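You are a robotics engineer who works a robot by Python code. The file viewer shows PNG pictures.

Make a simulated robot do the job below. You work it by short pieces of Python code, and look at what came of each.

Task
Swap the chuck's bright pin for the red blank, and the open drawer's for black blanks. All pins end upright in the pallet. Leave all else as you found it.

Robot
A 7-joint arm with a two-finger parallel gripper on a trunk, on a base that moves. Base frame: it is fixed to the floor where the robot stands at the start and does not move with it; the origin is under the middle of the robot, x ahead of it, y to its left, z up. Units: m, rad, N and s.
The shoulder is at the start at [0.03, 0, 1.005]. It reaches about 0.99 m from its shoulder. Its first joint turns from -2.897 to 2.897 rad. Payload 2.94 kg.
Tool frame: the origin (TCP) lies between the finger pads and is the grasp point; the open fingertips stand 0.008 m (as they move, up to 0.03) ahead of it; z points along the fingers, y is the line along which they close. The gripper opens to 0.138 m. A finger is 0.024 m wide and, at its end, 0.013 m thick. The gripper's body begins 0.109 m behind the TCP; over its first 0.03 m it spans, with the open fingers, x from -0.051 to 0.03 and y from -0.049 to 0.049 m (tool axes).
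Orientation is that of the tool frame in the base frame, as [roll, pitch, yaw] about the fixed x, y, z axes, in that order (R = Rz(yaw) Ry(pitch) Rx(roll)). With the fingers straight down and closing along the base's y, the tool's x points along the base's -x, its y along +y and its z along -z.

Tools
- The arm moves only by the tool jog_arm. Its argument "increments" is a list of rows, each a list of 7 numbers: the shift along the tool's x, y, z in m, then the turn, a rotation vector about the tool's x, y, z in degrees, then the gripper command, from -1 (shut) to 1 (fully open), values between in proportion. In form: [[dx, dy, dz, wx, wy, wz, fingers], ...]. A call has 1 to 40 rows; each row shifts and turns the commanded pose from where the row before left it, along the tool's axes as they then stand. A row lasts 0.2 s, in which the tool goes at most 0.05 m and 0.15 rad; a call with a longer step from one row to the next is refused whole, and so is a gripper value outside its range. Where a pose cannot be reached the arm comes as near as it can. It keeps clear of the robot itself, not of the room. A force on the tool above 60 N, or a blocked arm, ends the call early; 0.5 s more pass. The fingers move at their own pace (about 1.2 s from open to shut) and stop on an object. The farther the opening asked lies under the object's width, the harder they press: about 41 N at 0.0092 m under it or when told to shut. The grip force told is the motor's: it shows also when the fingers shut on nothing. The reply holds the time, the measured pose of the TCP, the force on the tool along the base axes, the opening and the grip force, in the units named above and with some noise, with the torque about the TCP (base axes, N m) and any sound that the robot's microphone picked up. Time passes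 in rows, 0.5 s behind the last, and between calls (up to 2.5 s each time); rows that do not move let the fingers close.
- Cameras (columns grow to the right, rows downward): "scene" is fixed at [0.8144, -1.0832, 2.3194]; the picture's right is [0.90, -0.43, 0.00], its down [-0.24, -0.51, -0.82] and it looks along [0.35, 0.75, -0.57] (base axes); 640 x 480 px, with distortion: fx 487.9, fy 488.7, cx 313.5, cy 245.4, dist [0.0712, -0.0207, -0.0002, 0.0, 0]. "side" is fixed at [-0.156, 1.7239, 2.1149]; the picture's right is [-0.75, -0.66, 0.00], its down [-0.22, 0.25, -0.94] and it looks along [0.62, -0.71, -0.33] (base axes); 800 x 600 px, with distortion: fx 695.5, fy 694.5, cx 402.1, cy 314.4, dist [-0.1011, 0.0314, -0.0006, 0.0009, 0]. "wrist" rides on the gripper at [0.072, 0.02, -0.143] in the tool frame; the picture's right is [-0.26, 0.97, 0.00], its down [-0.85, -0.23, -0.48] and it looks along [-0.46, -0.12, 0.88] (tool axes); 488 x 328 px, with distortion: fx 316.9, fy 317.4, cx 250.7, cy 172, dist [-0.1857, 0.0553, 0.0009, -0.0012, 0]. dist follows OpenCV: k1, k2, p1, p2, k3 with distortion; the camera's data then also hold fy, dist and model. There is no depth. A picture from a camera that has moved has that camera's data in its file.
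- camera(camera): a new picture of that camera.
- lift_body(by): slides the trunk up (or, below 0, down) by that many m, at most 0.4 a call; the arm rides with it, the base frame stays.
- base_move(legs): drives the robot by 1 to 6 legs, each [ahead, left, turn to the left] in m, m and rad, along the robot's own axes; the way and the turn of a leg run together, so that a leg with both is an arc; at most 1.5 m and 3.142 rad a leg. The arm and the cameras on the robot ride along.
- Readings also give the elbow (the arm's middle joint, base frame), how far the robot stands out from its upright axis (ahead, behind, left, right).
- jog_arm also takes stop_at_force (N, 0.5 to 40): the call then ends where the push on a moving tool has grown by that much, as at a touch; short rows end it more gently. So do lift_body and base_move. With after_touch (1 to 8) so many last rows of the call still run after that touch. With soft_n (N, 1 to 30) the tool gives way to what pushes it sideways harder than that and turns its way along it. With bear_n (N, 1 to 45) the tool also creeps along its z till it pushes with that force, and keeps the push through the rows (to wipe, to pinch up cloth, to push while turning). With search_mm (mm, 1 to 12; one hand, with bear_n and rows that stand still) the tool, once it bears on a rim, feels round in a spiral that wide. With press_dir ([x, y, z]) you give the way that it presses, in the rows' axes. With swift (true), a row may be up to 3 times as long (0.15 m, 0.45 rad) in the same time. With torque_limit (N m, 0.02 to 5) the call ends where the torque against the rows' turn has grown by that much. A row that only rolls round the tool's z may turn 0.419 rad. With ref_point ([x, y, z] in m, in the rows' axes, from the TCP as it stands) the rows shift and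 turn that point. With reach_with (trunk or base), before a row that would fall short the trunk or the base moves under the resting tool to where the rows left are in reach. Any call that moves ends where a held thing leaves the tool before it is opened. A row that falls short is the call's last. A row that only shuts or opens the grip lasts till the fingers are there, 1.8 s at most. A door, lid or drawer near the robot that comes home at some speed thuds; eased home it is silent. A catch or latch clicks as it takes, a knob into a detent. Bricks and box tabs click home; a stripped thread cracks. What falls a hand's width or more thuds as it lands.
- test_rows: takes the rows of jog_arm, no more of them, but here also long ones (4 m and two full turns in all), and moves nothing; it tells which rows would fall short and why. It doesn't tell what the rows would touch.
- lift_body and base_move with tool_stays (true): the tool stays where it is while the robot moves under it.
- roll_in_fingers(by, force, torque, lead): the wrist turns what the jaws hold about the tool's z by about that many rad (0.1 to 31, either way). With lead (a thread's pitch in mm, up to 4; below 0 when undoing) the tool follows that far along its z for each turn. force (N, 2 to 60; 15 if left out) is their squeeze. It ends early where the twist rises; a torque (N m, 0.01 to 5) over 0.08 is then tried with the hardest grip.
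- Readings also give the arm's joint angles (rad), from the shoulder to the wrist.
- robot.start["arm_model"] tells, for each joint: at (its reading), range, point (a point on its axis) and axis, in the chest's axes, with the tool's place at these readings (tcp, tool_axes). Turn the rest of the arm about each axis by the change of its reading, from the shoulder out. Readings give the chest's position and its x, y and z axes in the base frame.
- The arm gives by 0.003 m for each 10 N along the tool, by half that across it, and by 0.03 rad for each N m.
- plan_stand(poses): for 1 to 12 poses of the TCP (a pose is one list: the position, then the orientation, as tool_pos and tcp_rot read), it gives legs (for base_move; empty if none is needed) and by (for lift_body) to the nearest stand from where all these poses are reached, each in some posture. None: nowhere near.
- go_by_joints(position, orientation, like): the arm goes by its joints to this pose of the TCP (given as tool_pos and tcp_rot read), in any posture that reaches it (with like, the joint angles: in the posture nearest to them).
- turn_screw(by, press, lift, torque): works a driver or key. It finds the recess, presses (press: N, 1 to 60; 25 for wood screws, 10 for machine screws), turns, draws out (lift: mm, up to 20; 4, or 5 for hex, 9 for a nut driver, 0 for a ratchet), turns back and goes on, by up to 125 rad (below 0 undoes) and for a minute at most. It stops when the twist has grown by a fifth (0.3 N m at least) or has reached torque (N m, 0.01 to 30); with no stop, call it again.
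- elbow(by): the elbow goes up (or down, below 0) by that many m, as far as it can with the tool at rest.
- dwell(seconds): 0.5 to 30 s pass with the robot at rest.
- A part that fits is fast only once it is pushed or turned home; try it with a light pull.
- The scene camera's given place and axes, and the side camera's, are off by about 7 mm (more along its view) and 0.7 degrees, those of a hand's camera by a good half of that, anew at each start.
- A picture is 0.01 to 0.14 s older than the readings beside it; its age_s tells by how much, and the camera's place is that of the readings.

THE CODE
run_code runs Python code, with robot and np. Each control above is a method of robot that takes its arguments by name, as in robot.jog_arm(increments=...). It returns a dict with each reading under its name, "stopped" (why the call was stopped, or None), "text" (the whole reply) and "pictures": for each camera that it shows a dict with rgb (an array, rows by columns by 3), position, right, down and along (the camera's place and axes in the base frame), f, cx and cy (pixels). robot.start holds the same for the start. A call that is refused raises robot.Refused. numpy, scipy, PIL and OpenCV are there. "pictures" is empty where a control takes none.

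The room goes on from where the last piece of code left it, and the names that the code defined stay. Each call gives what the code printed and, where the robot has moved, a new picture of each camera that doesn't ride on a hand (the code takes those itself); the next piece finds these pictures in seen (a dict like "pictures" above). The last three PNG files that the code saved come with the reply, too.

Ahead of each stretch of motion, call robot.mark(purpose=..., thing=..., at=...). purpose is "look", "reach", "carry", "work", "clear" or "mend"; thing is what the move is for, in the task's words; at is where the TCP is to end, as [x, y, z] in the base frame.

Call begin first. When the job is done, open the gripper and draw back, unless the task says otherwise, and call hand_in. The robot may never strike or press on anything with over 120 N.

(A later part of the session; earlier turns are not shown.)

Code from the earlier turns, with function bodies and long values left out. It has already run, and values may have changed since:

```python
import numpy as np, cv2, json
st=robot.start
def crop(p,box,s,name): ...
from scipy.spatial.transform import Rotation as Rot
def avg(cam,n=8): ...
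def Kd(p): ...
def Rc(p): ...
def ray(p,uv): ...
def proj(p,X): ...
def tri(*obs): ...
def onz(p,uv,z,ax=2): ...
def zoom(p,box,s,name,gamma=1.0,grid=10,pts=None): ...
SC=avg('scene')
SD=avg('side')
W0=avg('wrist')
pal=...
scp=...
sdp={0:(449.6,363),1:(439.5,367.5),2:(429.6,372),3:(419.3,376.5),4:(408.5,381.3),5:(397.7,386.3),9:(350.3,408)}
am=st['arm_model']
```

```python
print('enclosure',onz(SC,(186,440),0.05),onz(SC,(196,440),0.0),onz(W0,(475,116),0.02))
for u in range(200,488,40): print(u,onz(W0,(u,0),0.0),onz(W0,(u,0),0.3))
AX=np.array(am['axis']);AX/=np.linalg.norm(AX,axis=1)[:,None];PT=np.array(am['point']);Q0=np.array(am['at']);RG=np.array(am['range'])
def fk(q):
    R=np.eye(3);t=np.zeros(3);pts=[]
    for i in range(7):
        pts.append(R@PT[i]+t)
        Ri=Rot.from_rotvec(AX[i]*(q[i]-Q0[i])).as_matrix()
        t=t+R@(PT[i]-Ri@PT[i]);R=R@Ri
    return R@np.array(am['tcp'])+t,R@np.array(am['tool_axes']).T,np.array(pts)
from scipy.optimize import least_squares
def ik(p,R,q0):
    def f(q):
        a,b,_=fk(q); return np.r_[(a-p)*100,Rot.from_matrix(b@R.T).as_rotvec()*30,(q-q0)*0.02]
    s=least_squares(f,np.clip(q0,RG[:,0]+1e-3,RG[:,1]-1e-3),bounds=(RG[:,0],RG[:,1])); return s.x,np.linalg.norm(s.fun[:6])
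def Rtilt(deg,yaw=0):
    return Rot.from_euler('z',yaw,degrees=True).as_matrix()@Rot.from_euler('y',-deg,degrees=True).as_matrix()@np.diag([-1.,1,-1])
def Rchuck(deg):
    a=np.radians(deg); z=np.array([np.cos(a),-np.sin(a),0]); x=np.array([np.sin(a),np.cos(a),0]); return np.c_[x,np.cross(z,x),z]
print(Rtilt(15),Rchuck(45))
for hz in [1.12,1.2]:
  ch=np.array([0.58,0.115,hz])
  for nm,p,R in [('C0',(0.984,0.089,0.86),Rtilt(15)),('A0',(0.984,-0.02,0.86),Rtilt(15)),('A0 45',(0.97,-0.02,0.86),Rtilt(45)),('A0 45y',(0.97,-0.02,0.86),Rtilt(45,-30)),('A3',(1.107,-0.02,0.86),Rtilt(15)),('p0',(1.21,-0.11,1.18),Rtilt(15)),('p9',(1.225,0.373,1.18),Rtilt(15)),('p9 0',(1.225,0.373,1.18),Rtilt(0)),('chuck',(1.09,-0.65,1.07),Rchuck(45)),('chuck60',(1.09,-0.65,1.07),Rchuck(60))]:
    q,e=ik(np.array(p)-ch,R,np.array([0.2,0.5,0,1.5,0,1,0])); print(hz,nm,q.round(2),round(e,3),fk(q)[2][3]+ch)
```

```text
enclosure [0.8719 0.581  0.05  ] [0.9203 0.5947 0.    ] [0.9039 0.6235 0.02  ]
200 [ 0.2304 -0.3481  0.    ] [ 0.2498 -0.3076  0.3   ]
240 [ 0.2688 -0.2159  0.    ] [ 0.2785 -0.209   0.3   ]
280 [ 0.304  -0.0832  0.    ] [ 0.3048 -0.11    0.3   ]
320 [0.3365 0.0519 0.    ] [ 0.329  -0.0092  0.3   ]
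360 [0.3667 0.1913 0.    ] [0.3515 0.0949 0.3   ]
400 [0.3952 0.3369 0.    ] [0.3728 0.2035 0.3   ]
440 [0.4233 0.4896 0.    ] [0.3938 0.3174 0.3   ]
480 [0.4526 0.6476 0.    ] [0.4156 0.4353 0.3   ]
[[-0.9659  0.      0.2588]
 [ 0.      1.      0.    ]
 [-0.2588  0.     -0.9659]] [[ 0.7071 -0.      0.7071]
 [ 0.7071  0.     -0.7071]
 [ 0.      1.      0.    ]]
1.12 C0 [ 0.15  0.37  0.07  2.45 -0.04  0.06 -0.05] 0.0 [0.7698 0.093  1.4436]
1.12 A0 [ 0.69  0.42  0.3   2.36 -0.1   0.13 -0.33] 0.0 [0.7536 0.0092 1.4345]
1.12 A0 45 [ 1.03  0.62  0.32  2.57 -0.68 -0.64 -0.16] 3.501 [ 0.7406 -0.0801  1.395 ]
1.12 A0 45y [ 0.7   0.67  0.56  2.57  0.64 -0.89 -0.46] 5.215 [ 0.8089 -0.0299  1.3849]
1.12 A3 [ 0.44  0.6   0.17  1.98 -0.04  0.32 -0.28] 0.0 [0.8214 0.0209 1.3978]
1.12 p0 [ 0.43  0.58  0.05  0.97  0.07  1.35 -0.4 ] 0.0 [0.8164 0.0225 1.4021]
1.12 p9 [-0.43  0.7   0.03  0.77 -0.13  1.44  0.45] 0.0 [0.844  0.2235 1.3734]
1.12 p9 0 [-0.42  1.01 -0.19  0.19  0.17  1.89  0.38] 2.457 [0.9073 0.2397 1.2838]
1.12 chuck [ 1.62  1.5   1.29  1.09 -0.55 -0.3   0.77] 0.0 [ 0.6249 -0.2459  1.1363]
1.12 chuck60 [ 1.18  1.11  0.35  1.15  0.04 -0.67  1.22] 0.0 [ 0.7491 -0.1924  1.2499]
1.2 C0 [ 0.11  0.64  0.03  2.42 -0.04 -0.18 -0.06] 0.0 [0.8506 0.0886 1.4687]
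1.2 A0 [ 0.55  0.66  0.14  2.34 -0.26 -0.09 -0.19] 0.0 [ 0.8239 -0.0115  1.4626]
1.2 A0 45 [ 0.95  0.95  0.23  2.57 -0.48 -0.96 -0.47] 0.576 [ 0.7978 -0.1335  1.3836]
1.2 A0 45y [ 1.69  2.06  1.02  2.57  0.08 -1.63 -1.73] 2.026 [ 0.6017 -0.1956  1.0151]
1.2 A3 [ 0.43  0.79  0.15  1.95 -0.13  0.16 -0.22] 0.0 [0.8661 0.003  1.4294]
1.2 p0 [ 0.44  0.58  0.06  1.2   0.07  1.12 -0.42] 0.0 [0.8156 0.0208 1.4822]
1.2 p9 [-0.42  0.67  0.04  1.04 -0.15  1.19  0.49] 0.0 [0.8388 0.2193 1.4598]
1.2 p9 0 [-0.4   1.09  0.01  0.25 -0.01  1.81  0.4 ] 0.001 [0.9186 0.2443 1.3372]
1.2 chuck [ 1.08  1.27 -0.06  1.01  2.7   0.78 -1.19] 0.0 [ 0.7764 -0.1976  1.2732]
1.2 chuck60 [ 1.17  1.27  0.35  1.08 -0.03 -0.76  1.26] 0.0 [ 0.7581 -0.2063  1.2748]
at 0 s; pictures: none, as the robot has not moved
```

```python
LOG=[]
def show(r,keys=('stopped','time','tool_pos','tcp_rot','contact_force','moment','grip_width','grasp_force','joint angles','elbow','robot x, y, heading','chest position','stands out')):
    global last
    last=r
    print(r['text'])
robot.mark(purpose='reach',thing='black blank in the pallet',at=[0.944,-0.089,1.23])
r=robot.lift_body(by=0.19); show(r)
W1=avg('wrist',6); S1=avg('side',4)
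r=robot.base_move(legs=[[0.06,0.12,0],[0.505,0,0]]); show(r)
W2=avg('wrist',8); S2=avg('side',6); C2=avg('scene',6)
zoom(W1,(0,0,488,328),2,'a.png',0.7,grid=20)
zoom(W2,(0,0,488,328),3,'b.png',0.7,grid=20)
```

```text
time: 2.9
tool_pos: [0.3792, -0.208, 1.229]
tcp_rot: [-3.141, 0.001, -3.14]
contact_force: [0.2, 0.5, 0.6]
moment: [0.03, -0.01, -0.01]
grip_width: 0.1379
grasp_force: 0.1
joint angles: [0.347, 0.07, -0.204, 1.744, 0.014, 1.33, -0.553]
elbow: [0.0819, -0.0287, 1.5505]
trunk travel left (down, up): [-0.415, 0.039]
robot x, y, heading: [0.0031, -0.0032, -0.005]
stands out: [0.43, 0.283, 0.283, 0.302]
chest position: [0.0001, 0.0004, 1.1943]
chest axes: [[1.0, 0.0, 0.0], [0.0, 1.0, 0.0], [0.0, 0.0, 1.0]]
time: 7.3
tool_pos: [0.9457, -0.0789, 1.2302]
tcp_rot: [3.141, 0.001, -3.128]
contact_force: [0.2, 0.8, 0.7]
moment: [0.0, 0.02, -0.01]
grip_width: 0.1379
grasp_force: 0.1
joint angles: [0.346, 0.07, -0.204, 1.744, 0.014, 1.33, -0.553]
elbow: [0.6448, 0.0997, 1.5506]
trunk travel left (down, up): [-0.415, 0.039]
robot x, y, heading: [0.5638, 0.1225, 0.011]
stands out: [0.429, 0.283, 0.283, 0.302]
chest position: [0.5626, 0.1249, 1.1949]
chest axes: [[0.9999, 0.0141, 0.0003], [-0.0141, 0.9999, 0.0], [-0.0003, 0.0, 1.0]]
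at 7 s; pictures: scene, side, a.png, b.png
```

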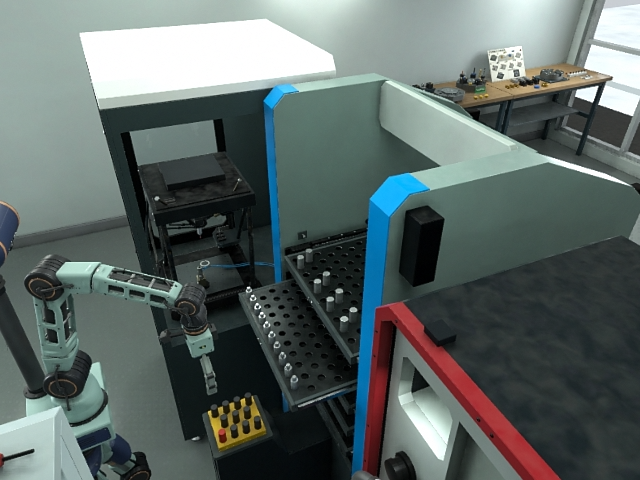

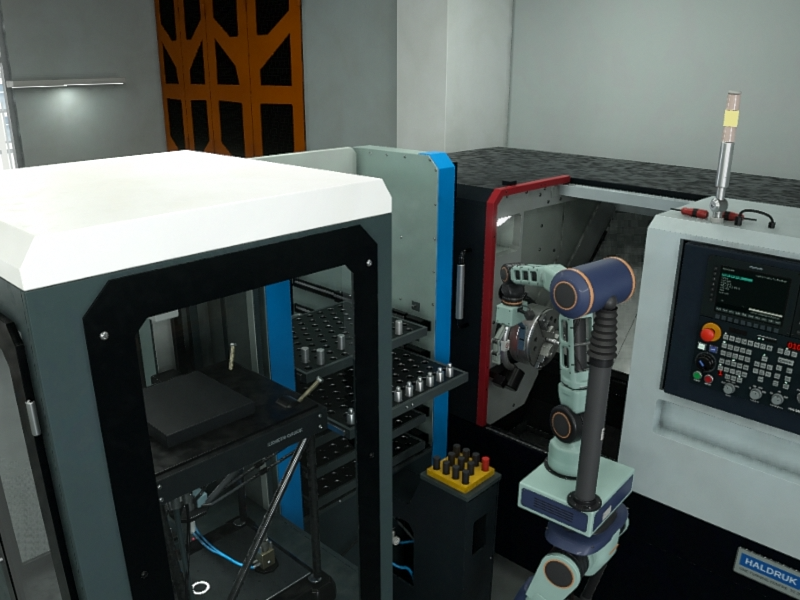

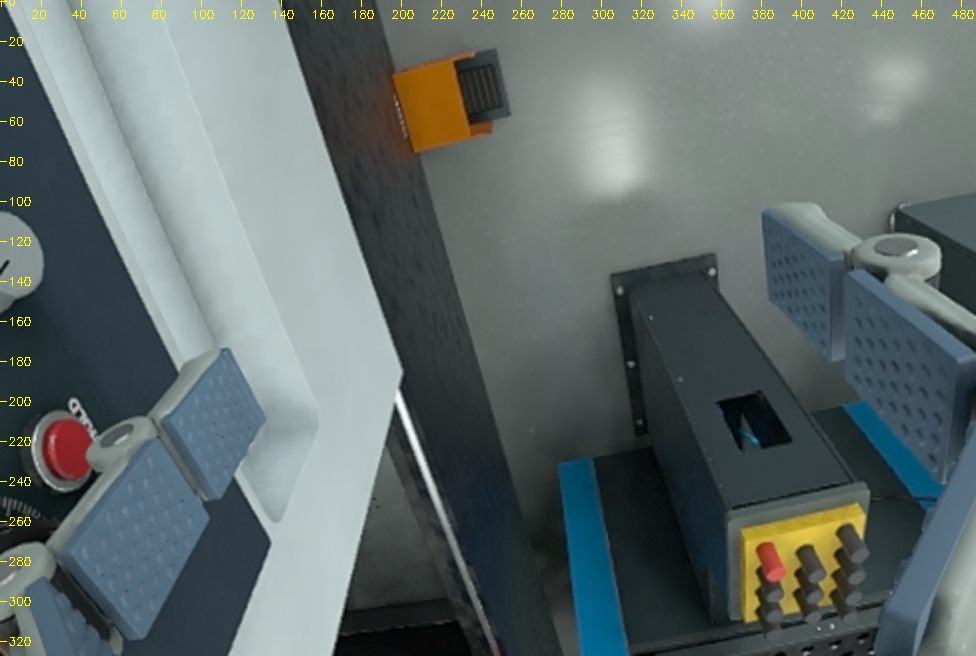

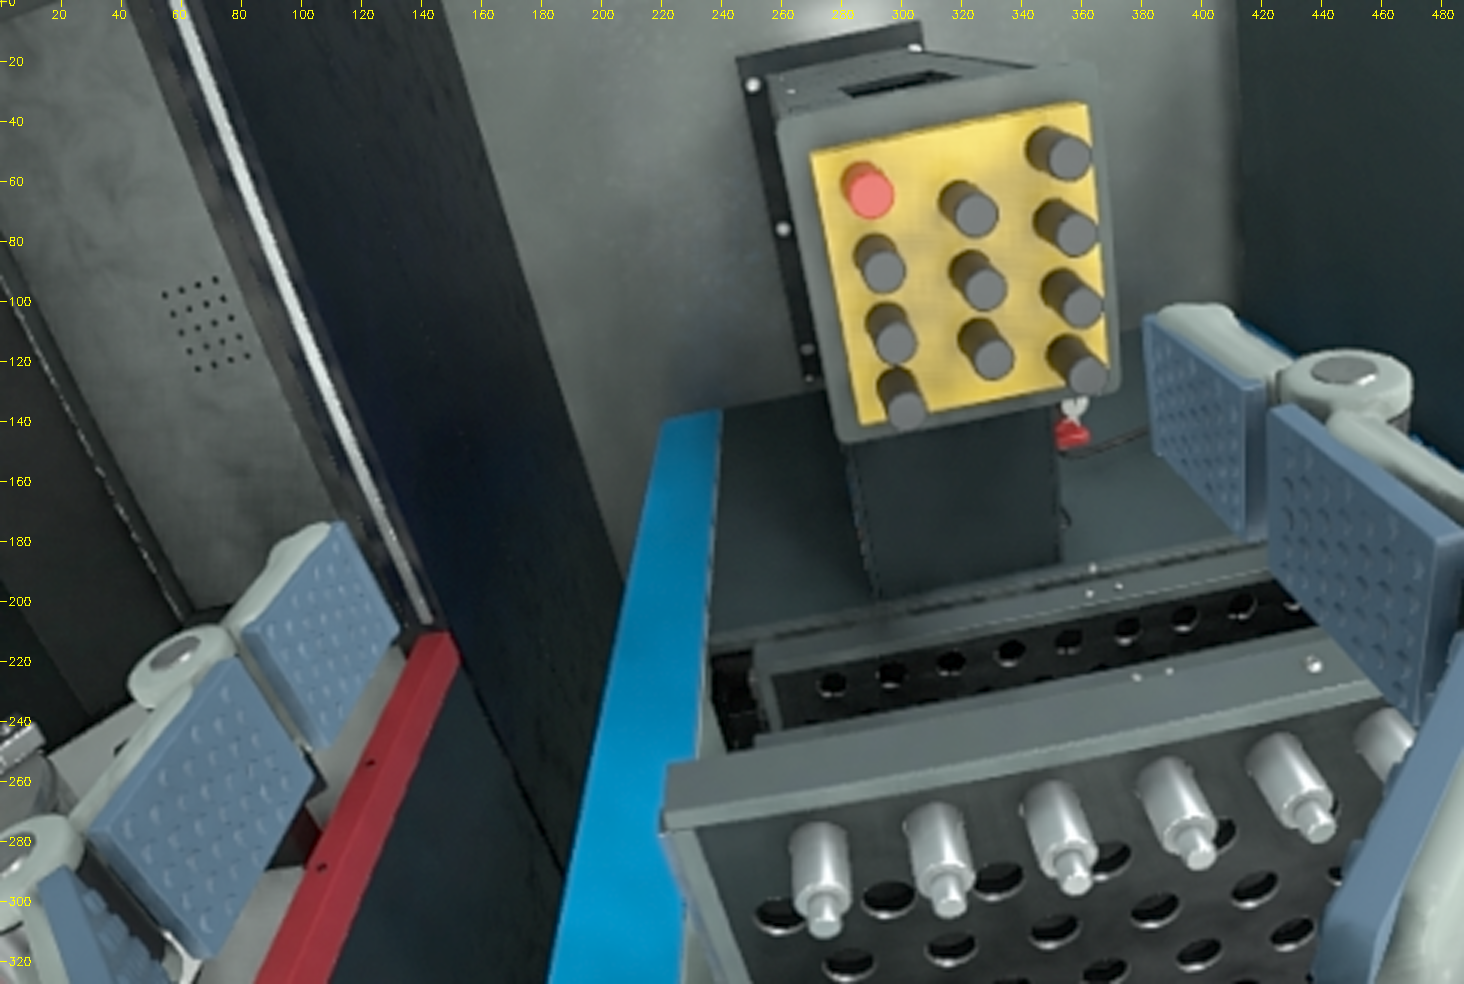

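```python
zoom(W2,(260,20,380,150),8,'a.png',0.8)
zoom(W1,(360,245,440,325),10,'b.png',0.8)
zoom(W2,(240,230,470,328),6,'c.png',0.8)
for w in (W0,W1,W2): print(w['position'],Rc(w))
```

```text
[ 0.307  -0.1886  1.1819] [[ 0.2632  0.9647 -0.0001]
 [ 0.8483 -0.2314  0.4763]
 [ 0.4595 -0.1255 -0.8793]]
[ 0.3067 -0.1882  1.371 ] [[ 0.2622  0.965   0.0002]
 [ 0.8489 -0.2308  0.4754]
 [ 0.4588 -0.1245 -0.8798]]
[ 0.8716 -0.059   1.3716] [[ 0.2476  0.9689  0.0001]
 [ 0.8522 -0.2178  0.4757]
 [ 0.4609 -0.1177 -0.8796]]
at 7 s; pictures: a.png, b.png, c.png
```

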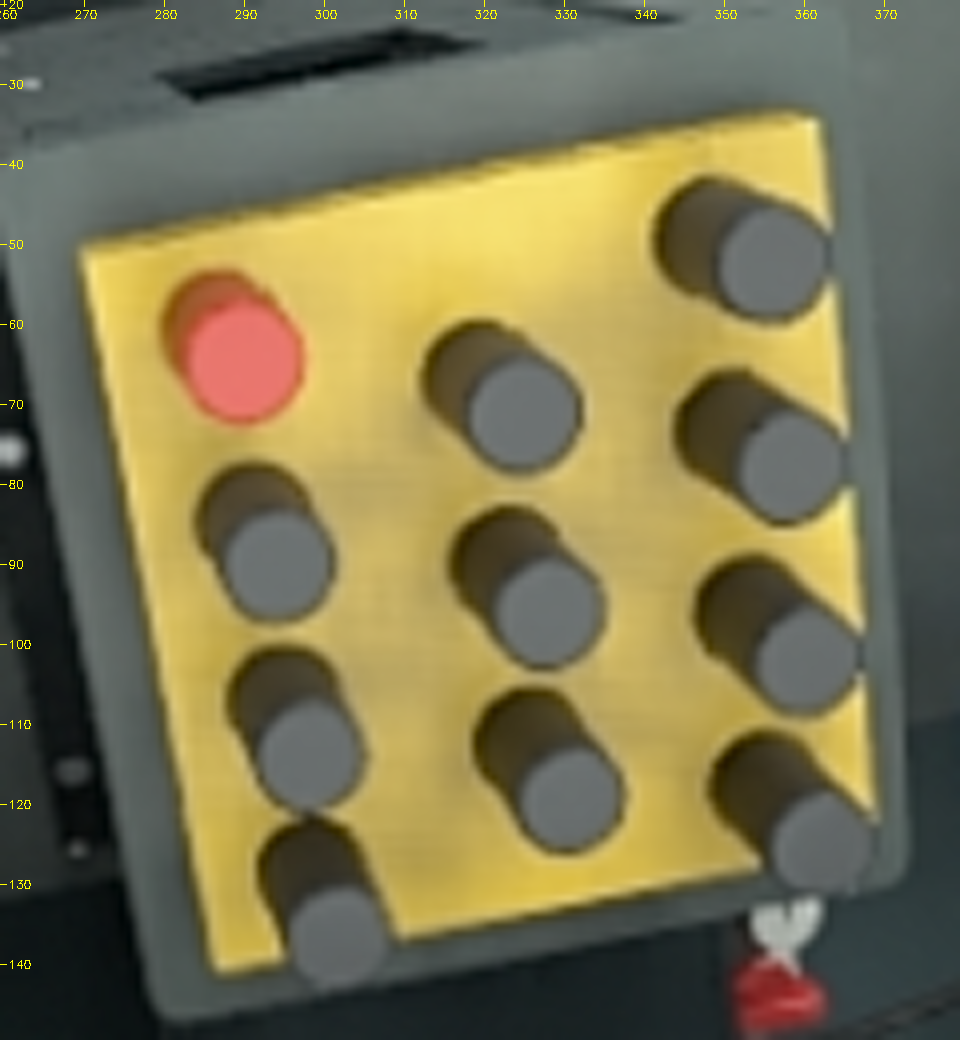

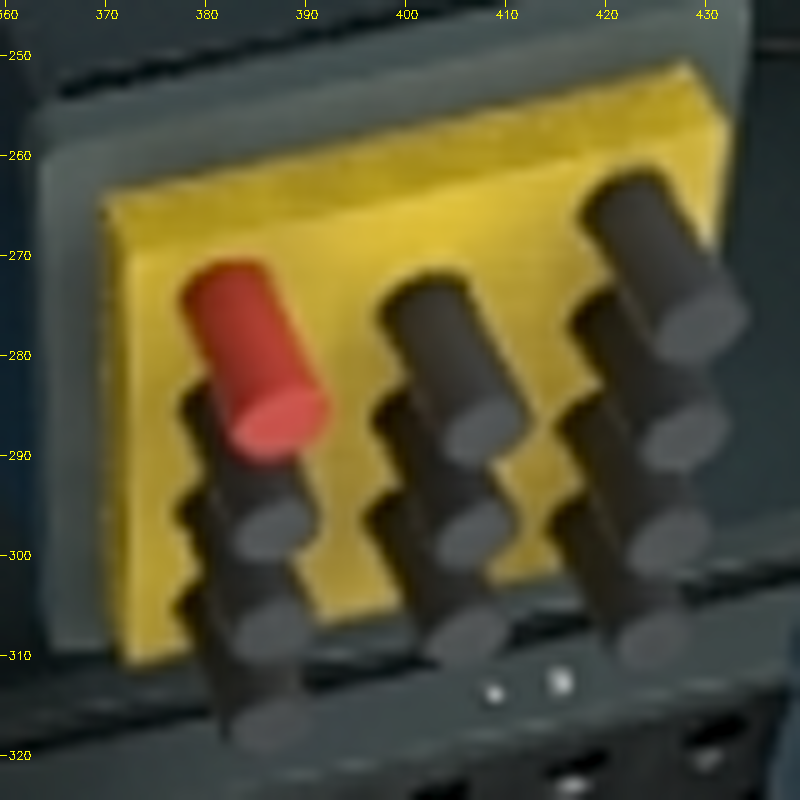

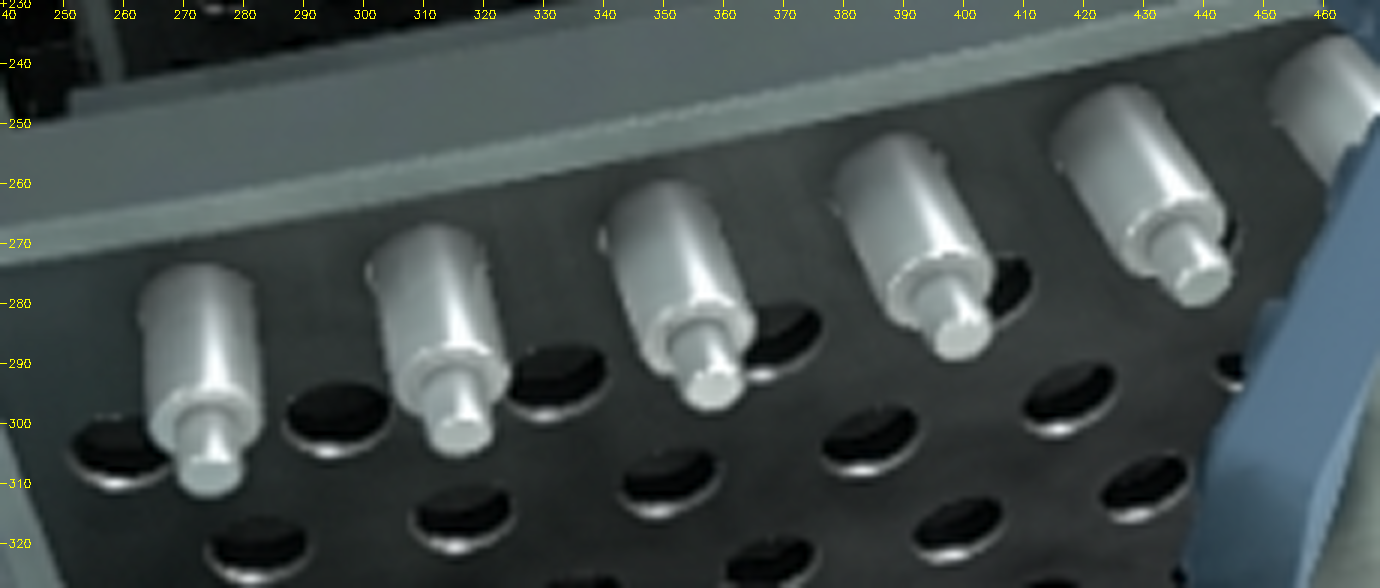

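```python
def corr(p,d):
    q=dict(p); R=Rc(p); R2=Rot.from_rotvec(d[:3]).as_matrix()@R
    q['position']=np.array(p['position'])+R.T@d[3:6]; q['right'],q['down'],q['along']=R2; return q
V={'SC':('scene',SC),'SD':('side',SD),'W0':('wrist',W0),'W1':('wrist',W1),'W2':('wrist',W2)}
OB=[]
for k,(a,b) in pal.items(): OB+=[('SC',k,a),('SD',k,b)]
for i,a in enumerate(scp): OB.append(('SC','P%d'%i,a))
for i,a in sdp.items(): OB.append(('SD','P%d'%i,a))
for k,a in dict(A0=(290,64.75),A1=(294.4,90.3),A2=(298.4,113.6),A3=(301.9,136.8),B0=(325.1,71.1),B1=(328.3,95.9),B2=(330.8,119.4),C0=(356.1,52.5),C1=(358.6,77.9),C2=(360.5,102.3),C3=(362.3,125.1),P0=(274.5,308.5),P1=(316.3,301.7),P2=(358.3,294.2),P3=(399.3,285.8),P4=(439.5,276.8),k0=(269.3,50.3),k1=(361.5,33.7),k3=(286.2,140.9),dc=(220.7,275.7)).items(): OB.append(('W2',k,a))
for k,a in dict(A0=(387.4,286.8),A1=(386.7,297.3),A2=(386.7,307.5),B0=(407.9,287.6),B1=(406.9,297.9),B2=(406.3,308.1),C0=(429.6,277),C1=(427.9,288.1),C2=(426.3,298.6),C3=(425,308.3),k0=(372.2,269.8),k1=(432.3,256.8),k3=(371.8,311.2)).items(): OB.append(('W1',k,a))
OB+=[('SC','k0',(218.5,448)),('SD','k0',(494.3,469)),('SC','k1',(207,410.5)),('SD','k1',(465,488)),('SC','dc',(292,404)),('SD','dc',(468,372.5))]
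OB+=[('W0','b0',(317.4,163.3)),('W1','b0',(309.3,144.5)),('W2','b0',(250.4,27.8)),('W0','b1',(369,152.7)),('W1','b1',(355.6,135.3)),('W2','b1',(304.6,15.7)),('W0','b2',(323,202.7)),('W1','b2',(315.3,181.7)),('W2','b2',(260.6,75.7))]
def BA(OB,V,sig={'scene':.5,'side':.5,'wrist':.4}):
    from collections import Counter
    cnt=Counter(o[1] for o in OB); ob=[o for o in OB if cnt[o[1]]>1]
    names=sorted({o[1] for o in ob}); X0=np.array([tri(*[(V[v][1],uv) for v,k,uv in ob if k==n])[0] for n in names])
    cams=['wrist','scene','side']; pr=np.r_[[.005]*3,[.003]*3,[.009]*3,[.007]*3,[.009]*3,[.007]*3]
    by={v:([names.index(o[1]) for o in ob if o[0]==v],np.array([o[2] for o in ob if o[0]==v])) for v in V if any(o[0]==v for o in ob)}
    def f(x):
        X=x[18:].reshape(-1,3);r=[x[:18]/pr]
        for v,(ix,uv) in by.items():
            c=cams.index(V[v][0]); r.append(((proj(corr(V[v][1],x[6*c:6*c+6]),X[ix])-uv)/sig[V[v][0]]).ravel())
        for grp in (list(pal),['P%d'%i for i in range(10)]):
            z=X[[names.index(k) for k in grp if k in names],2]; r.append((z-z.mean())/0.0003)
        return np.concatenate(r)
    s=least_squares(f,np.r_[np.zeros(18),X0.ravel()],loss='soft_l1',f_scale=2,x_scale=0.01)
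    sd=np.sqrt(np.diag(np.linalg.inv(s.jac.T@s.jac)))
    print('rms',np.sqrt(np.mean(s.fun**2)),'max',np.abs(s.fun).max())
    return {c:s.x[6*i:6*i+6] for i,c in enumerate(cams)},dict(zip(names,s.x[18:].reshape(-1,3))),sd
D,X,sd=BA(OB,V)
print(D,sd[:6],sd[18:21])
for k,v in X.items(): print(k,v)
w=corr(W2,D['wrist'])
print('dia',np.linalg.norm(onz(w,(282.7,64.75),X['A0'][2])-onz(w,(297.3,64.75),X['A0'][2])))
sdc=corr(SD,D['side'])
for x in [1.08,1.1,1.12,1.15,1.18]: print(onz(sdc,(558,342),x,0),onz(sdc,(543,337),x,0))
zoom(S2,(480,270,600,400),8,'a.png',0.8)
```

```text
rms 0.5042811417309575 max 3.1653849893059487
{'wrist': array([-0.0029, -0.0009,  0.0002,  0.0008, -0.0007, -0.    ]), 'scene': array([-0.0008, -0.0011, -0.0102,  0.0024, -0.0075, -0.0015]), 'side': array([ 0.0051, -0.0072,  0.0084,  0.0059,  0.003 ,  0.0057])} [0.0026 0.0026 0.0015 0.0028 0.0029 0.0029] [0.003  0.0032 0.0036]
A0 [ 0.9665 -0.0178  0.8599]
A1 [ 1.0084 -0.0193  0.8598]
A2 [ 1.0497 -0.0203  0.8599]
A3 [ 1.0922 -0.022   0.8598]
B0 [0.989  0.0356 0.8598]
B1 [1.0307 0.0342 0.8598]
B2 [1.0727 0.0328 0.8599]
C0 [0.9702 0.0905 0.8598]
C1 [1.0118 0.0891 0.8598]
C2 [1.0538 0.0874 0.8598]
C3 [1.0957 0.0863 0.8598]
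P0 [ 1.2023 -0.1112  1.1128]
P1 [ 1.2041 -0.058   1.1127]
P2 [ 1.2061 -0.0047  1.1128]
P3 [1.2079 0.0482 1.1128]
P4 [1.2097 0.1018 1.1127]
P5 [1.2117 0.156  1.1128]
P9 [1.2182 0.3695 1.1128]
b0 [ 0.9373 -0.0747  0.0269]
b1 [0.9417 0.1437 0.0343]
b2 [ 1.1359 -0.0817  0.0307]
dc [ 1.1685 -0.175   1.0716]
k0 [ 0.9425 -0.0428  0.8162]
k1 [0.9492 0.1169 0.8169]
k3 [ 1.1112 -0.0498  0.8184]
dia 0.023269149487312346
[ 1.08   -0.6832  1.0572] [ 1.08   -0.5537  1.117 ]
[ 1.1    -0.722   1.0402] [ 1.1    -0.5904  1.1009]
[ 1.12   -0.7608  1.0232] [ 1.12   -0.6271  1.0849]
[ 1.15   -0.819   0.9976] [ 1.15   -0.6822  1.0608]
[ 1.18   -0.8772  0.9721] [ 1.18   -0.7372  1.0367]
at 7 s; pictures: a.png
```

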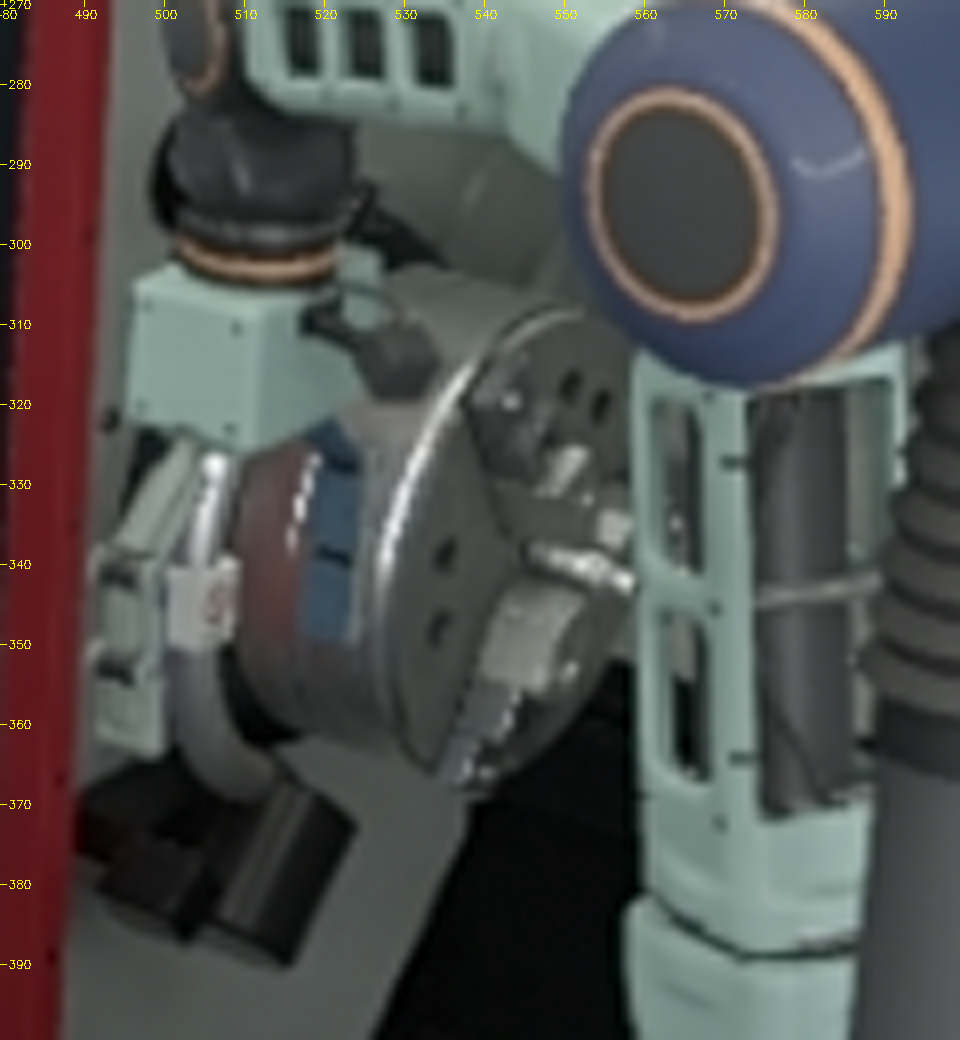

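```python
from scipy.spatial.transform import Slerp
from scipy.interpolate import PchipInterpolator
def Rof(r): return Rot.from_euler('xyz',r['tcp_rot']).as_matrix()
# nominal mount from the model at the start
_p,_R,_=fk(Q0); _p=_p+np.array(st['chest position'])
MR=_R.T@Rc(st['pictures']['wrist']).T; Mt=_R.T@(st['pictures']['wrist']['position']-_p)
print(Mt,MR)
def tool_of(p):
    R=Rc(p).T@MR.T; return np.array(p['position'])-R@Mt,R
def here():
    return tool_of(robot.camera(camera='wrist')['pictures']['wrist'])
def G(w): return float(np.clip(2*w/0.138-1,-1,1))
def rows_for(poses,p,R):
    rows=[]
    for q,Q,g in poses:
        rows.append([*map(float,R.T@(q-p)),*map(float,np.degrees(Rot.from_matrix(R.T@Q).as_rotvec())),float(g)]); p,R=q,Q
    return rows
def path(p0,R0,g0,wps,vmax=0.046,wmax=0.135,blend=0.03,acc=0.018,vend=0.008):
    """wps: (pos,R,g); corners rounded; eased at both ends. Returns poses, one per row."""
    P=[np.array(p0,float)]+[np.array(w[0],float) for w in wps]; Rs=[R0]+[w[1] for w in wps]; gs=[g0]+[w[2] for w in wps]
    L=[max(np.linalg.norm(P[i+1]-P[i]),Rot.from_matrix(Rs[i].T@Rs[i+1]).magnitude()*vmax/wmax,1e-5) for i in range(len(wps))]
    S=np.r_[0,np.cumsum(L)]; sl=Slerp(S,Rot.from_matrix(Rs)); P=np.array(P)
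    bl=[0]+[min(wps[i][3] if len(wps[i])>3 else blend,L[i]/2,L[i+1]/2) for i in range(len(wps)-1)]+[0]
    lin=lambda s:np.array([np.interp(s,S,P[:,k]) for k in range(3)])
    def pos(s):
        for i in range(1,len(S)-1):
            if abs(s-S[i])<bl[i]:
                t=(s-S[i]+bl[i])/(2*bl[i]); return (1-t)**2*lin(S[i]-bl[i])+2*t*(1-t)*P[i]+t*t*lin(S[i]+bl[i])
        return lin(s)
    n=1
    while True:
        v=np.minimum(vmax,np.minimum(acc*np.arange(1,n+1),vend+acc*np.arange(n)[::-1]))
        if v.sum()>=S[-1]: break
        n+=1
    ss=np.minimum(np.cumsum(v)*S[-1]/v.sum(),S[-1])
    return [(pos(s),sl(s).as_matrix(),np.interp(s,S,gs)) for s in ss]
gcur=1.0
def run(poses,start=None,quiet=False,**kw):
    global gcur,last
    p,R=start if start is not None else here()
    r=robot.jog_arm(increments=rows_for(poses,p,R),**kw); last=r; gcur=poses[-1][2]
    p2,R2=here(); LOG.append((r['time'],p2,R2,r))
    extra=[l for l in r['text'].split('\n') if l.split(':')[0] not in ('time','tool_pos','tcp_rot','contact_force','moment','grip_width','grasp_force','joint angles','elbow','trunk travel left (down, up)','robot x, y, heading','stands out','chest position','chest axes')]
    print('t',r['time'],'n',len(poses),'p',p2,'err mm',((p2-poses[-1][0])*1e3).round(1),'deg',np.degrees(Rot.from_matrix(R2@poses[-1][1].T).as_rotvec()).round(2),'F',r['contact_force'],'M',r['moment'],'w',r['grip_width'],r['grasp_force'],extra)
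    if not quiet: print('   q',r['joint angles'],'elbow',r['elbow'],'chest',r['chest position'])
    return r
def go(wps,pk={},**kw):
    p,R=here(); return run(path(p,R,gcur,wps,**pk),start=(p,R),**kw)
def test(wps,pk={}):
    p,R=here(); print(robot.test_rows(increments=rows_for(path(p,R,gcur,wps,**pk),p,R))['text'])
print(here(),last['tool_pos'])
YAW=-2.0; RT=Rtilt(15,YAW); UP=np.array([0,0,1.]); GO=G(0.040)
def tcp_for(axis_pt,R,back=0.018): return np.array(axis_pt)-back*R[:,2]
gp=tcp_for(X['C0']-0.014*UP,RT); print(gp)
wps=[(gp+0.14*UP,RT,GO),(gp+0.055*UP,RT,GO)]
test(wps)
```

```text
[ 0.072   0.0202 -0.1428] [[-0.2631 -0.8483 -0.4595]
 [ 0.9648 -0.2312 -0.1255]
 [ 0.0002 -0.4764  0.8793]]
(array([ 0.9438, -0.078 ,  1.2287]), array([[-0.9999, -0.016 , -0.0006],
       [-0.016 ,  0.9999,  0.0005],
       [ 0.0006,  0.0005, -1.    ]])) [0.9457, -0.0789, 1.2302]
[0.9655 0.0907 0.8632]
every row is in reach
at 7 s; pictures: scene, side
```

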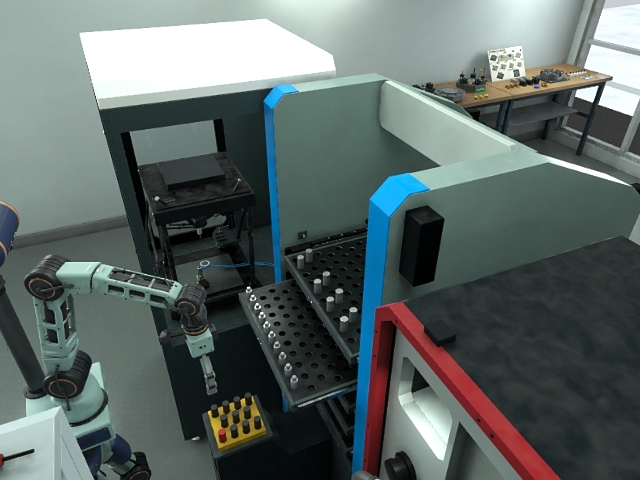

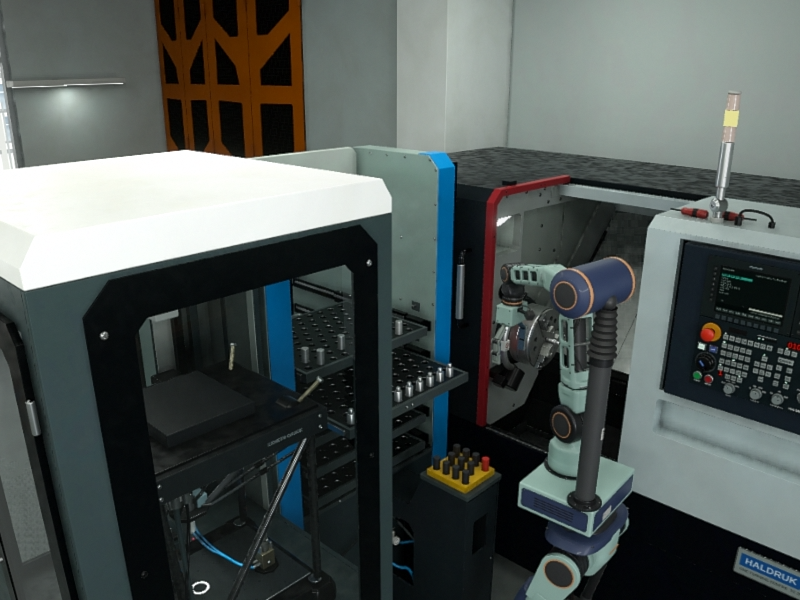

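```python
for i in range(4):
    q=robot.camera(camera='wrist')['pictures']['wrist']; print(q['position'],q['along'],q['age_s'],q['rgb'][100,100])
robot.mark(purpose='reach',thing='black blank in the pallet',at=gp.tolist())
go(wps)
W3=avg('wrist',8); V['W3']=('wrist',W3)
for i in range(3):
    q=robot.camera(camera='wrist')['pictures']['wrist']; print(q['position'],q['along'],q['age_s'],q['rgb'][100,100])
print(last['tool_pos'])
zoom(W3,(0,0,488,328),3,'a.png',0.8,grid=20,pts=proj(corr(W3,D['wrist']),[X[k] for k in pal]))
```

```text
[ 0.8716 -0.059   1.3716] [ 0.4609 -0.1177 -0.8796] 0.034 [17 22 23]
[ 0.8716 -0.059   1.3716] [ 0.4609 -0.1177 -0.8796] 0.034 [19 25 27]
[ 0.8716 -0.059   1.3716] [ 0.4609 -0.1177 -0.8796] 0.034 [21 26 28]
[ 0.8716 -0.059   1.3716] [ 0.4609 -0.1177 -0.8796] 0.034 [22 27 28]
t 9.9 n 11 p [0.9658 0.0881 0.9173] err mm [ 0.3 -2.6 -0.9] deg [ 0.08 -0.07 -0.11] F [-0.7, 0.4, -0.3] M [-0.01, -0.01, 0.02] w 0.0396 0.1 ["joints allow a turn about the tool's z of: [4.538, -4.363]"]
   q [0.173, 0.421, 0.049, 2.452, 0.131, 0.005, -0.209] elbow [0.7697, 0.0996, 1.5046] chest [0.5629, 0.1249, 1.1955]
[0.86   0.112  1.0365] [ 0.6672 -0.1492 -0.7298] 0.034 [218 186  77]
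[0.86   0.112  1.0365] [ 0.6672 -0.1492 -0.7298] 0.034 [210 178  74]
[0.86   0.112  1.0365] [ 0.6672 -0.1492 -0.7298] 0.034 [220 187  78]
[0.9674, 0.0887, 0.9175]
at 10 s; pictures: scene, side, a.png
```

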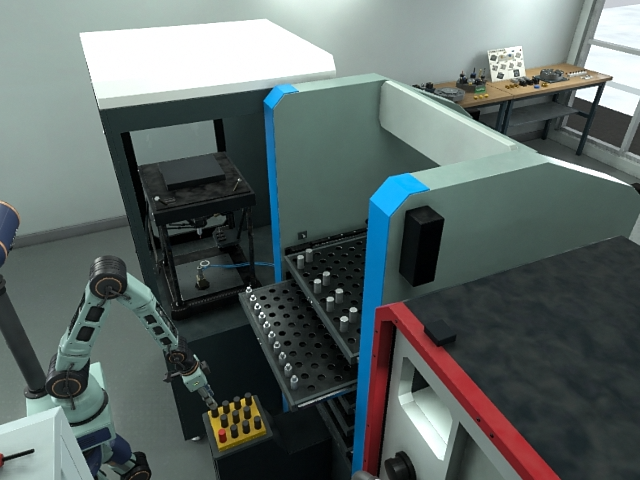

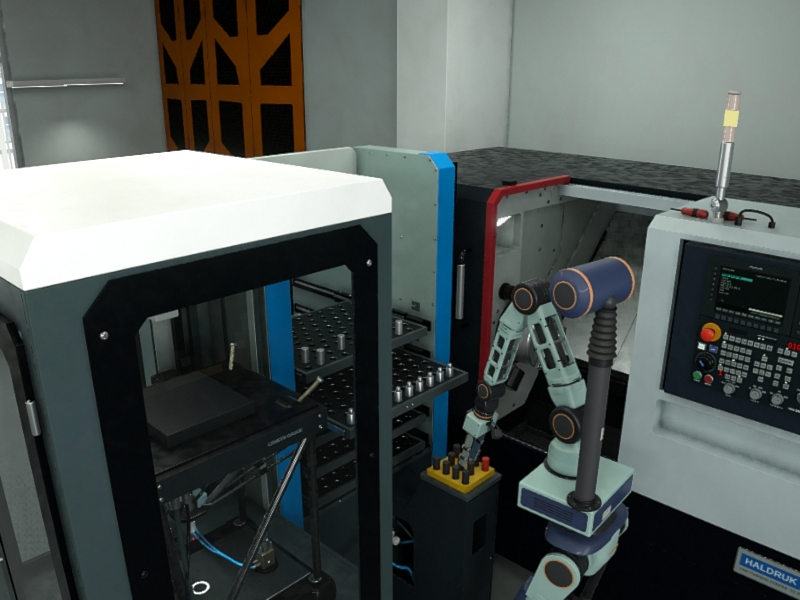

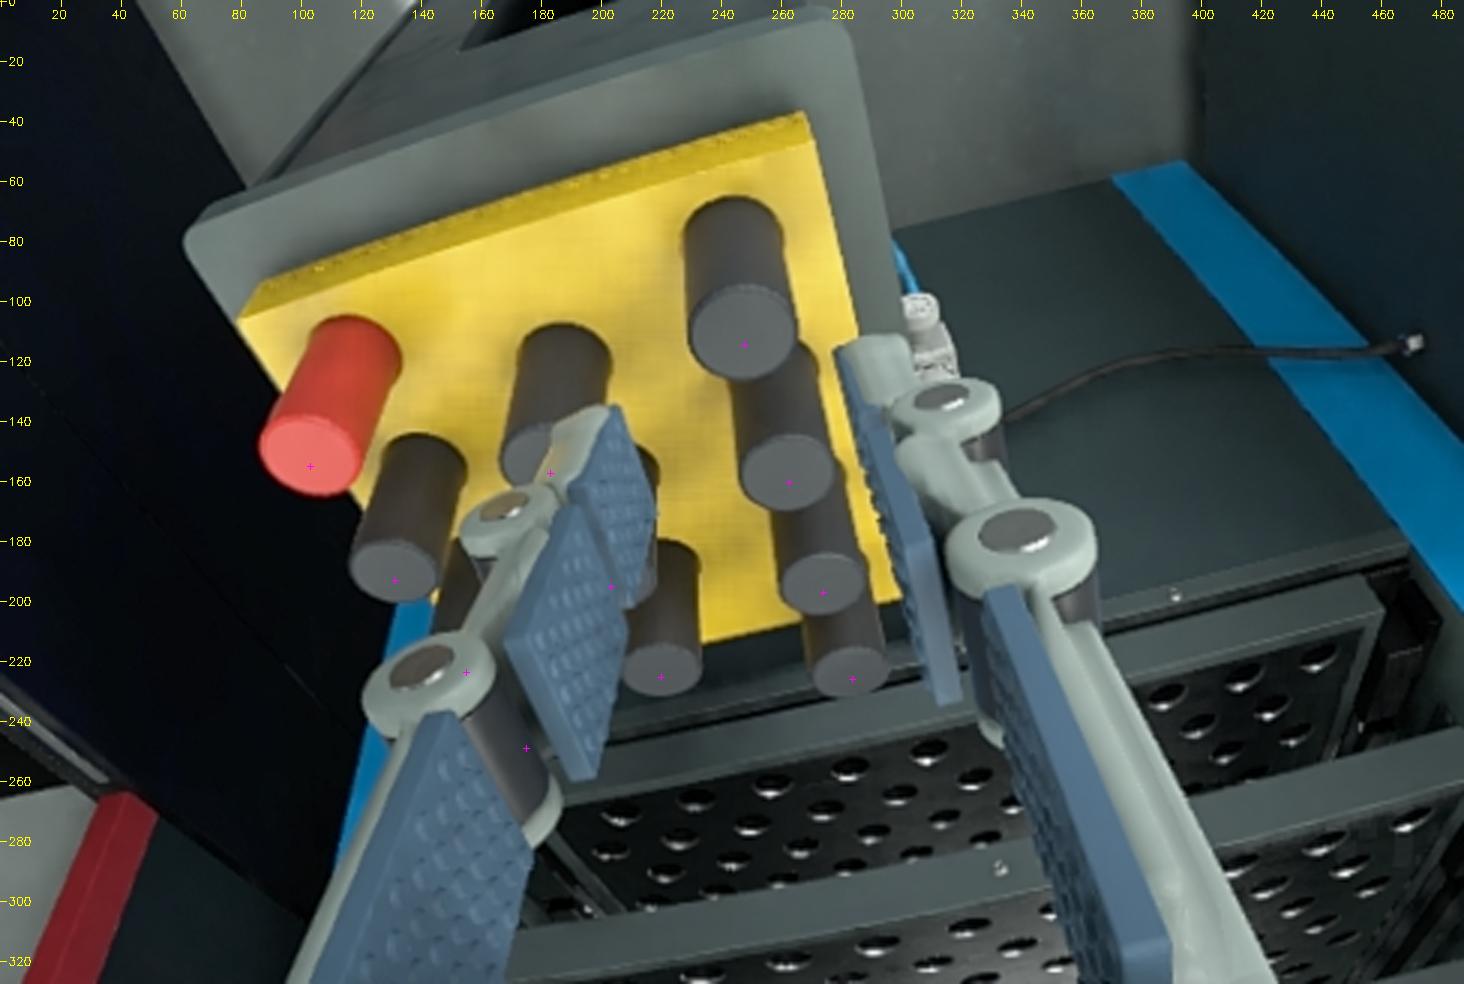

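```python
print(here(), 'fk',fk(np.array(last['joint angles']))[0]@np.array(last['chest axes'])+np.array(last['chest position']))
from scipy.ndimage import map_coordinates, gaussian_filter
def edges(p,uv,nrm,rng=3.0,sign=0):
    img=p['rgb'].astype(float); t=np.arange(-rng-1,rng+1.01,0.25)
    pts=uv[:,None,:]+t[None,:,None]*nrm[:,None,:]
    tg=np.c_[-nrm[:,1],nrm[:,0]]
    prof=np.mean([np.stack([map_coordinates(img[...,c],[pts[...,1]+o*tg[:,None,1],pts[...,0]+o*tg[:,None,0]],order=3,mode='nearest') for c in range(3)],-1) for o in (-.7,0,.7)],0)
    g=prof[:,4:]-prof[:,:-4]; tt=t[2:-2]
    m=np.linalg.norm(g,axis=2) if sign==0 else np.maximum(0,sign*g.sum(2))/1.73
    i=np.argmax(m[:,1:-1],1)+1; a,b,c=[m[np.arange(len(i)),i+k] for k in (-1,0,1)]
    off=tt[i]+0.25*np.clip((a-c)/(2*(a-2*b+c)-1e-9),-1,1)
    ok=(b>=a)&(b>=c)&(uv[:,0]>3)&(uv[:,0]<img.shape[1]-4)&(uv[:,1]>3)&(uv[:,1]<img.shape[0]-4)
    return uv+off[:,None]*nrm,b*ok
def basis(n):
    n=np.array(n,float);n/=np.linalg.norm(n); a=np.cross(n,[0,1,0.]) if abs(n[1])<.9 else np.cross(n,[0,0,1.]); a/=np.linalg.norm(a); return a,np.cross(n,a),n
def circ(c,r,n=(0,0,1),th=None):
    a,b,n=basis(n); th=np.linspace(0,2*np.pi,60,endpoint=False) if th is None else th
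    return c+r*(np.cos(th)[:,None]*a+np.sin(th)[:,None]*b)
def fitc(p,c,r,n=(0,0,1),rngs=(3,2,1.5),fixr=False,thr=4,sign=0,th=None):
    a,b,n=basis(n); th=np.linspace(0,2*np.pi,60,endpoint=False) if th is None else th; c=np.array(c,float)
    for rng in rngs:
        uv=proj(p,circ(c,r,n,th)); tg=proj(p,circ(c,r,n,th+.01))-uv; tg/=np.linalg.norm(tg,axis=1)[:,None]
        nr=np.c_[tg[:,1],-tg[:,0]]; nr*=np.sign(((uv-proj(p,c))*nr).sum(1))[:,None]
        e,s=edges(p,uv,nr,rng,sign); ok=s>thr
        def f(x): return ((proj(p,circ(c+x[0]*a+x[1]*b,r+(0 if fixr else x[2]),n,th))-e)*nr).sum(1)[ok]
        so=least_squares(f,np.zeros(3),loss='cauchy',f_scale=0.3,x_scale=1e-3)
        c=c+so.x[0]*a+so.x[1]*b; r=r+(0 if fixr else so.x[2])
    return c,r,float(np.median(np.abs(so.fun))),int((np.abs(so.fun)<.5).sum()),e[ok]
w=corr(W3,D['wrist']); E=[]
OB=[o for o in OB if o[0]!='W3']
for k,uv in dict(A0=(103,151),A1=(131,189.5),C0=(247,110),C1=(261.5,156.7),C2=(273.3,193.7),C3=(282.7,223),B2=(219.3,222.5)).items():
    c,r,md,n,e=fitc(w,onz(w,uv,.86),0.0118); E+=list(e); print(k,c,round(r,5),round(md,2),n,proj(w,c))
    OB.append(('W3',k,tuple(proj(w,c)[0])))
zoom(W3,(70,30,330,250),5,'a.png',0.8,pts=E)
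w=corr(W2,D['wrist']); E=[]
for k in pal:
    c,r,md,n,e=fitc(w,X[k],0.0118,rngs=(1.5,1.2)); E+=list(e); print(k,c,round(r,5),round(md,2),n,proj(w,c))
    OB=[o for o in OB if not(o[0]=='W2' and o[1]==k)]+[('W2',k,tuple(proj(w,c)[0]))]
OB+=[('W3','k0',(78.7,105.7)),('W3','k1',(271.3,46.3))]
D,X,sd=BA(OB,V); print(D,sd[:6])
for k,v in X.items(): print(k,v)
zoom(W3,(160,100,340,270),7,'b.png',0.8)
zoom(np.hstack([W0['rgb'][165:260,65:145],W0['rgb'][95:190,365:445]]),(0,0,160,95),9,'c.png',0.8)
```

```text
(array([0.9658, 0.0881, 0.9173]), array([[-0.965 ,  0.0369,  0.2597],
       [ 0.036 ,  0.9993, -0.0082],
       [-0.2599,  0.0015, -0.9656]])) fk [0.9663 0.0883 0.9193]
A0 [ 0.9637 -0.0158  0.86  ] 0.01222 0.08 54 [[103.0858 151.4633]]
A1 [ 1.0056 -0.0174  0.86  ] 0.01195 0.17 36 [[131.3582 190.4294]]
C0 [0.9672 0.0908 0.86  ] 0.012 0.31 37 [[246.8058 110.5393]]
C1 [1.0088 0.0893 0.86  ] 0.01208 0.14 41 [[261.8175 157.3545]]
C2 [1.0506 0.0877 0.86  ] 0.01214 0.09 48 [[273.4764 194.5317]]
C3 [1.0919 0.0869 0.86  ] 0.01201 0.2 47 [[283.3103 223.7208]]
B2 [1.0694 0.0338 0.86  ] 0.01221 0.15 51 [[219.8587 223.071 ]]
A0 [ 0.9672 -0.0172  0.8599] 0.01191 0.13 49 [[290.3052  65.2972]]
A1 [ 1.0095 -0.019   0.8598] 0.01182 0.12 51 [[294.471   90.8372]]
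A2 [ 1.051  -0.0204  0.8599] 0.01225 0.16 44 [[298.389  114.5577]]
A3 [ 1.0924 -0.0211  0.8598] 0.01169 0.16 39 [[302.3643 136.8038]]
B0 [0.9903 0.0362 0.8598] 0.01179 0.17 50 [[325.4499  71.8721]]
B1 [1.0321 0.0346 0.8598] 0.01196 0.16 51 [[328.4873  96.6408]]
B2 [1.0739 0.0329 0.8599] 0.01188 0.16 52 [[331.1373 120.0775]]
C0 [0.971  0.091  0.8598] 0.01175 0.11 41 [[356.6705  52.8486]]
C1 [1.0128 0.0891 0.8598] 0.01181 0.22 44 [[358.7756  78.375 ]]
C2 [1.0548 0.0875 0.8598] 0.01195 0.19 44 [[360.7023 102.7015]]
C3 [1.0955 0.0864 0.8598] 0.0113 0.12 42 [[362.454  124.8885]]
rms 0.5737895693575256 max 3.5872609114773013
{'wrist': array([-0.0038,  0.0018,  0.0021,  0.0016, -0.0015,  0.0032]), 'scene': array([-0.    , -0.0012, -0.0085,  0.0036, -0.0066, -0.0028]), 'side': array([ 0.0063, -0.0064,  0.0084,  0.0061,  0.0042,  0.003 ])} [0.0012 0.001  0.0008 0.0029 0.0021 0.0023]
A0 [ 0.9674 -0.0184  0.8539]
A1 [ 1.0099 -0.02    0.8538]
A2 [ 1.052  -0.021   0.8539]
A3 [ 1.0936 -0.0219  0.8538]
B0 [0.9909 0.0354 0.8538]
B1 [1.0327 0.0339 0.8538]
B2 [1.0747 0.0324 0.8539]
C0 [0.9708 0.0904 0.8538]
C1 [1.0131 0.0888 0.8538]
C2 [1.0554 0.0873 0.8538]
C3 [1.097  0.0863 0.8539]
P0 [ 1.2045 -0.1115  1.1078]
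P1 [ 1.2061 -0.058   1.1078]
P2 [ 1.208  -0.0046  1.1078]
P3 [1.2096 0.0485 1.1078]
P4 [1.2113 0.1022 1.1078]
P5 [1.2135 0.1564 1.1078]
P9 [1.2198 0.3703 1.1078]
b0 [ 0.936  -0.0778  0.0227]
b1 [0.9404 0.1406 0.0293]
b2 [ 1.1349 -0.0848  0.0258]
dc [ 1.1705 -0.1758  1.0669]
k0 [ 0.9446 -0.0432  0.8094]
k1 [0.9505 0.1175 0.8105]
k3 [ 1.1121 -0.0507  0.8129]
at 10 s; pictures: a.png, b.png, c.png
```

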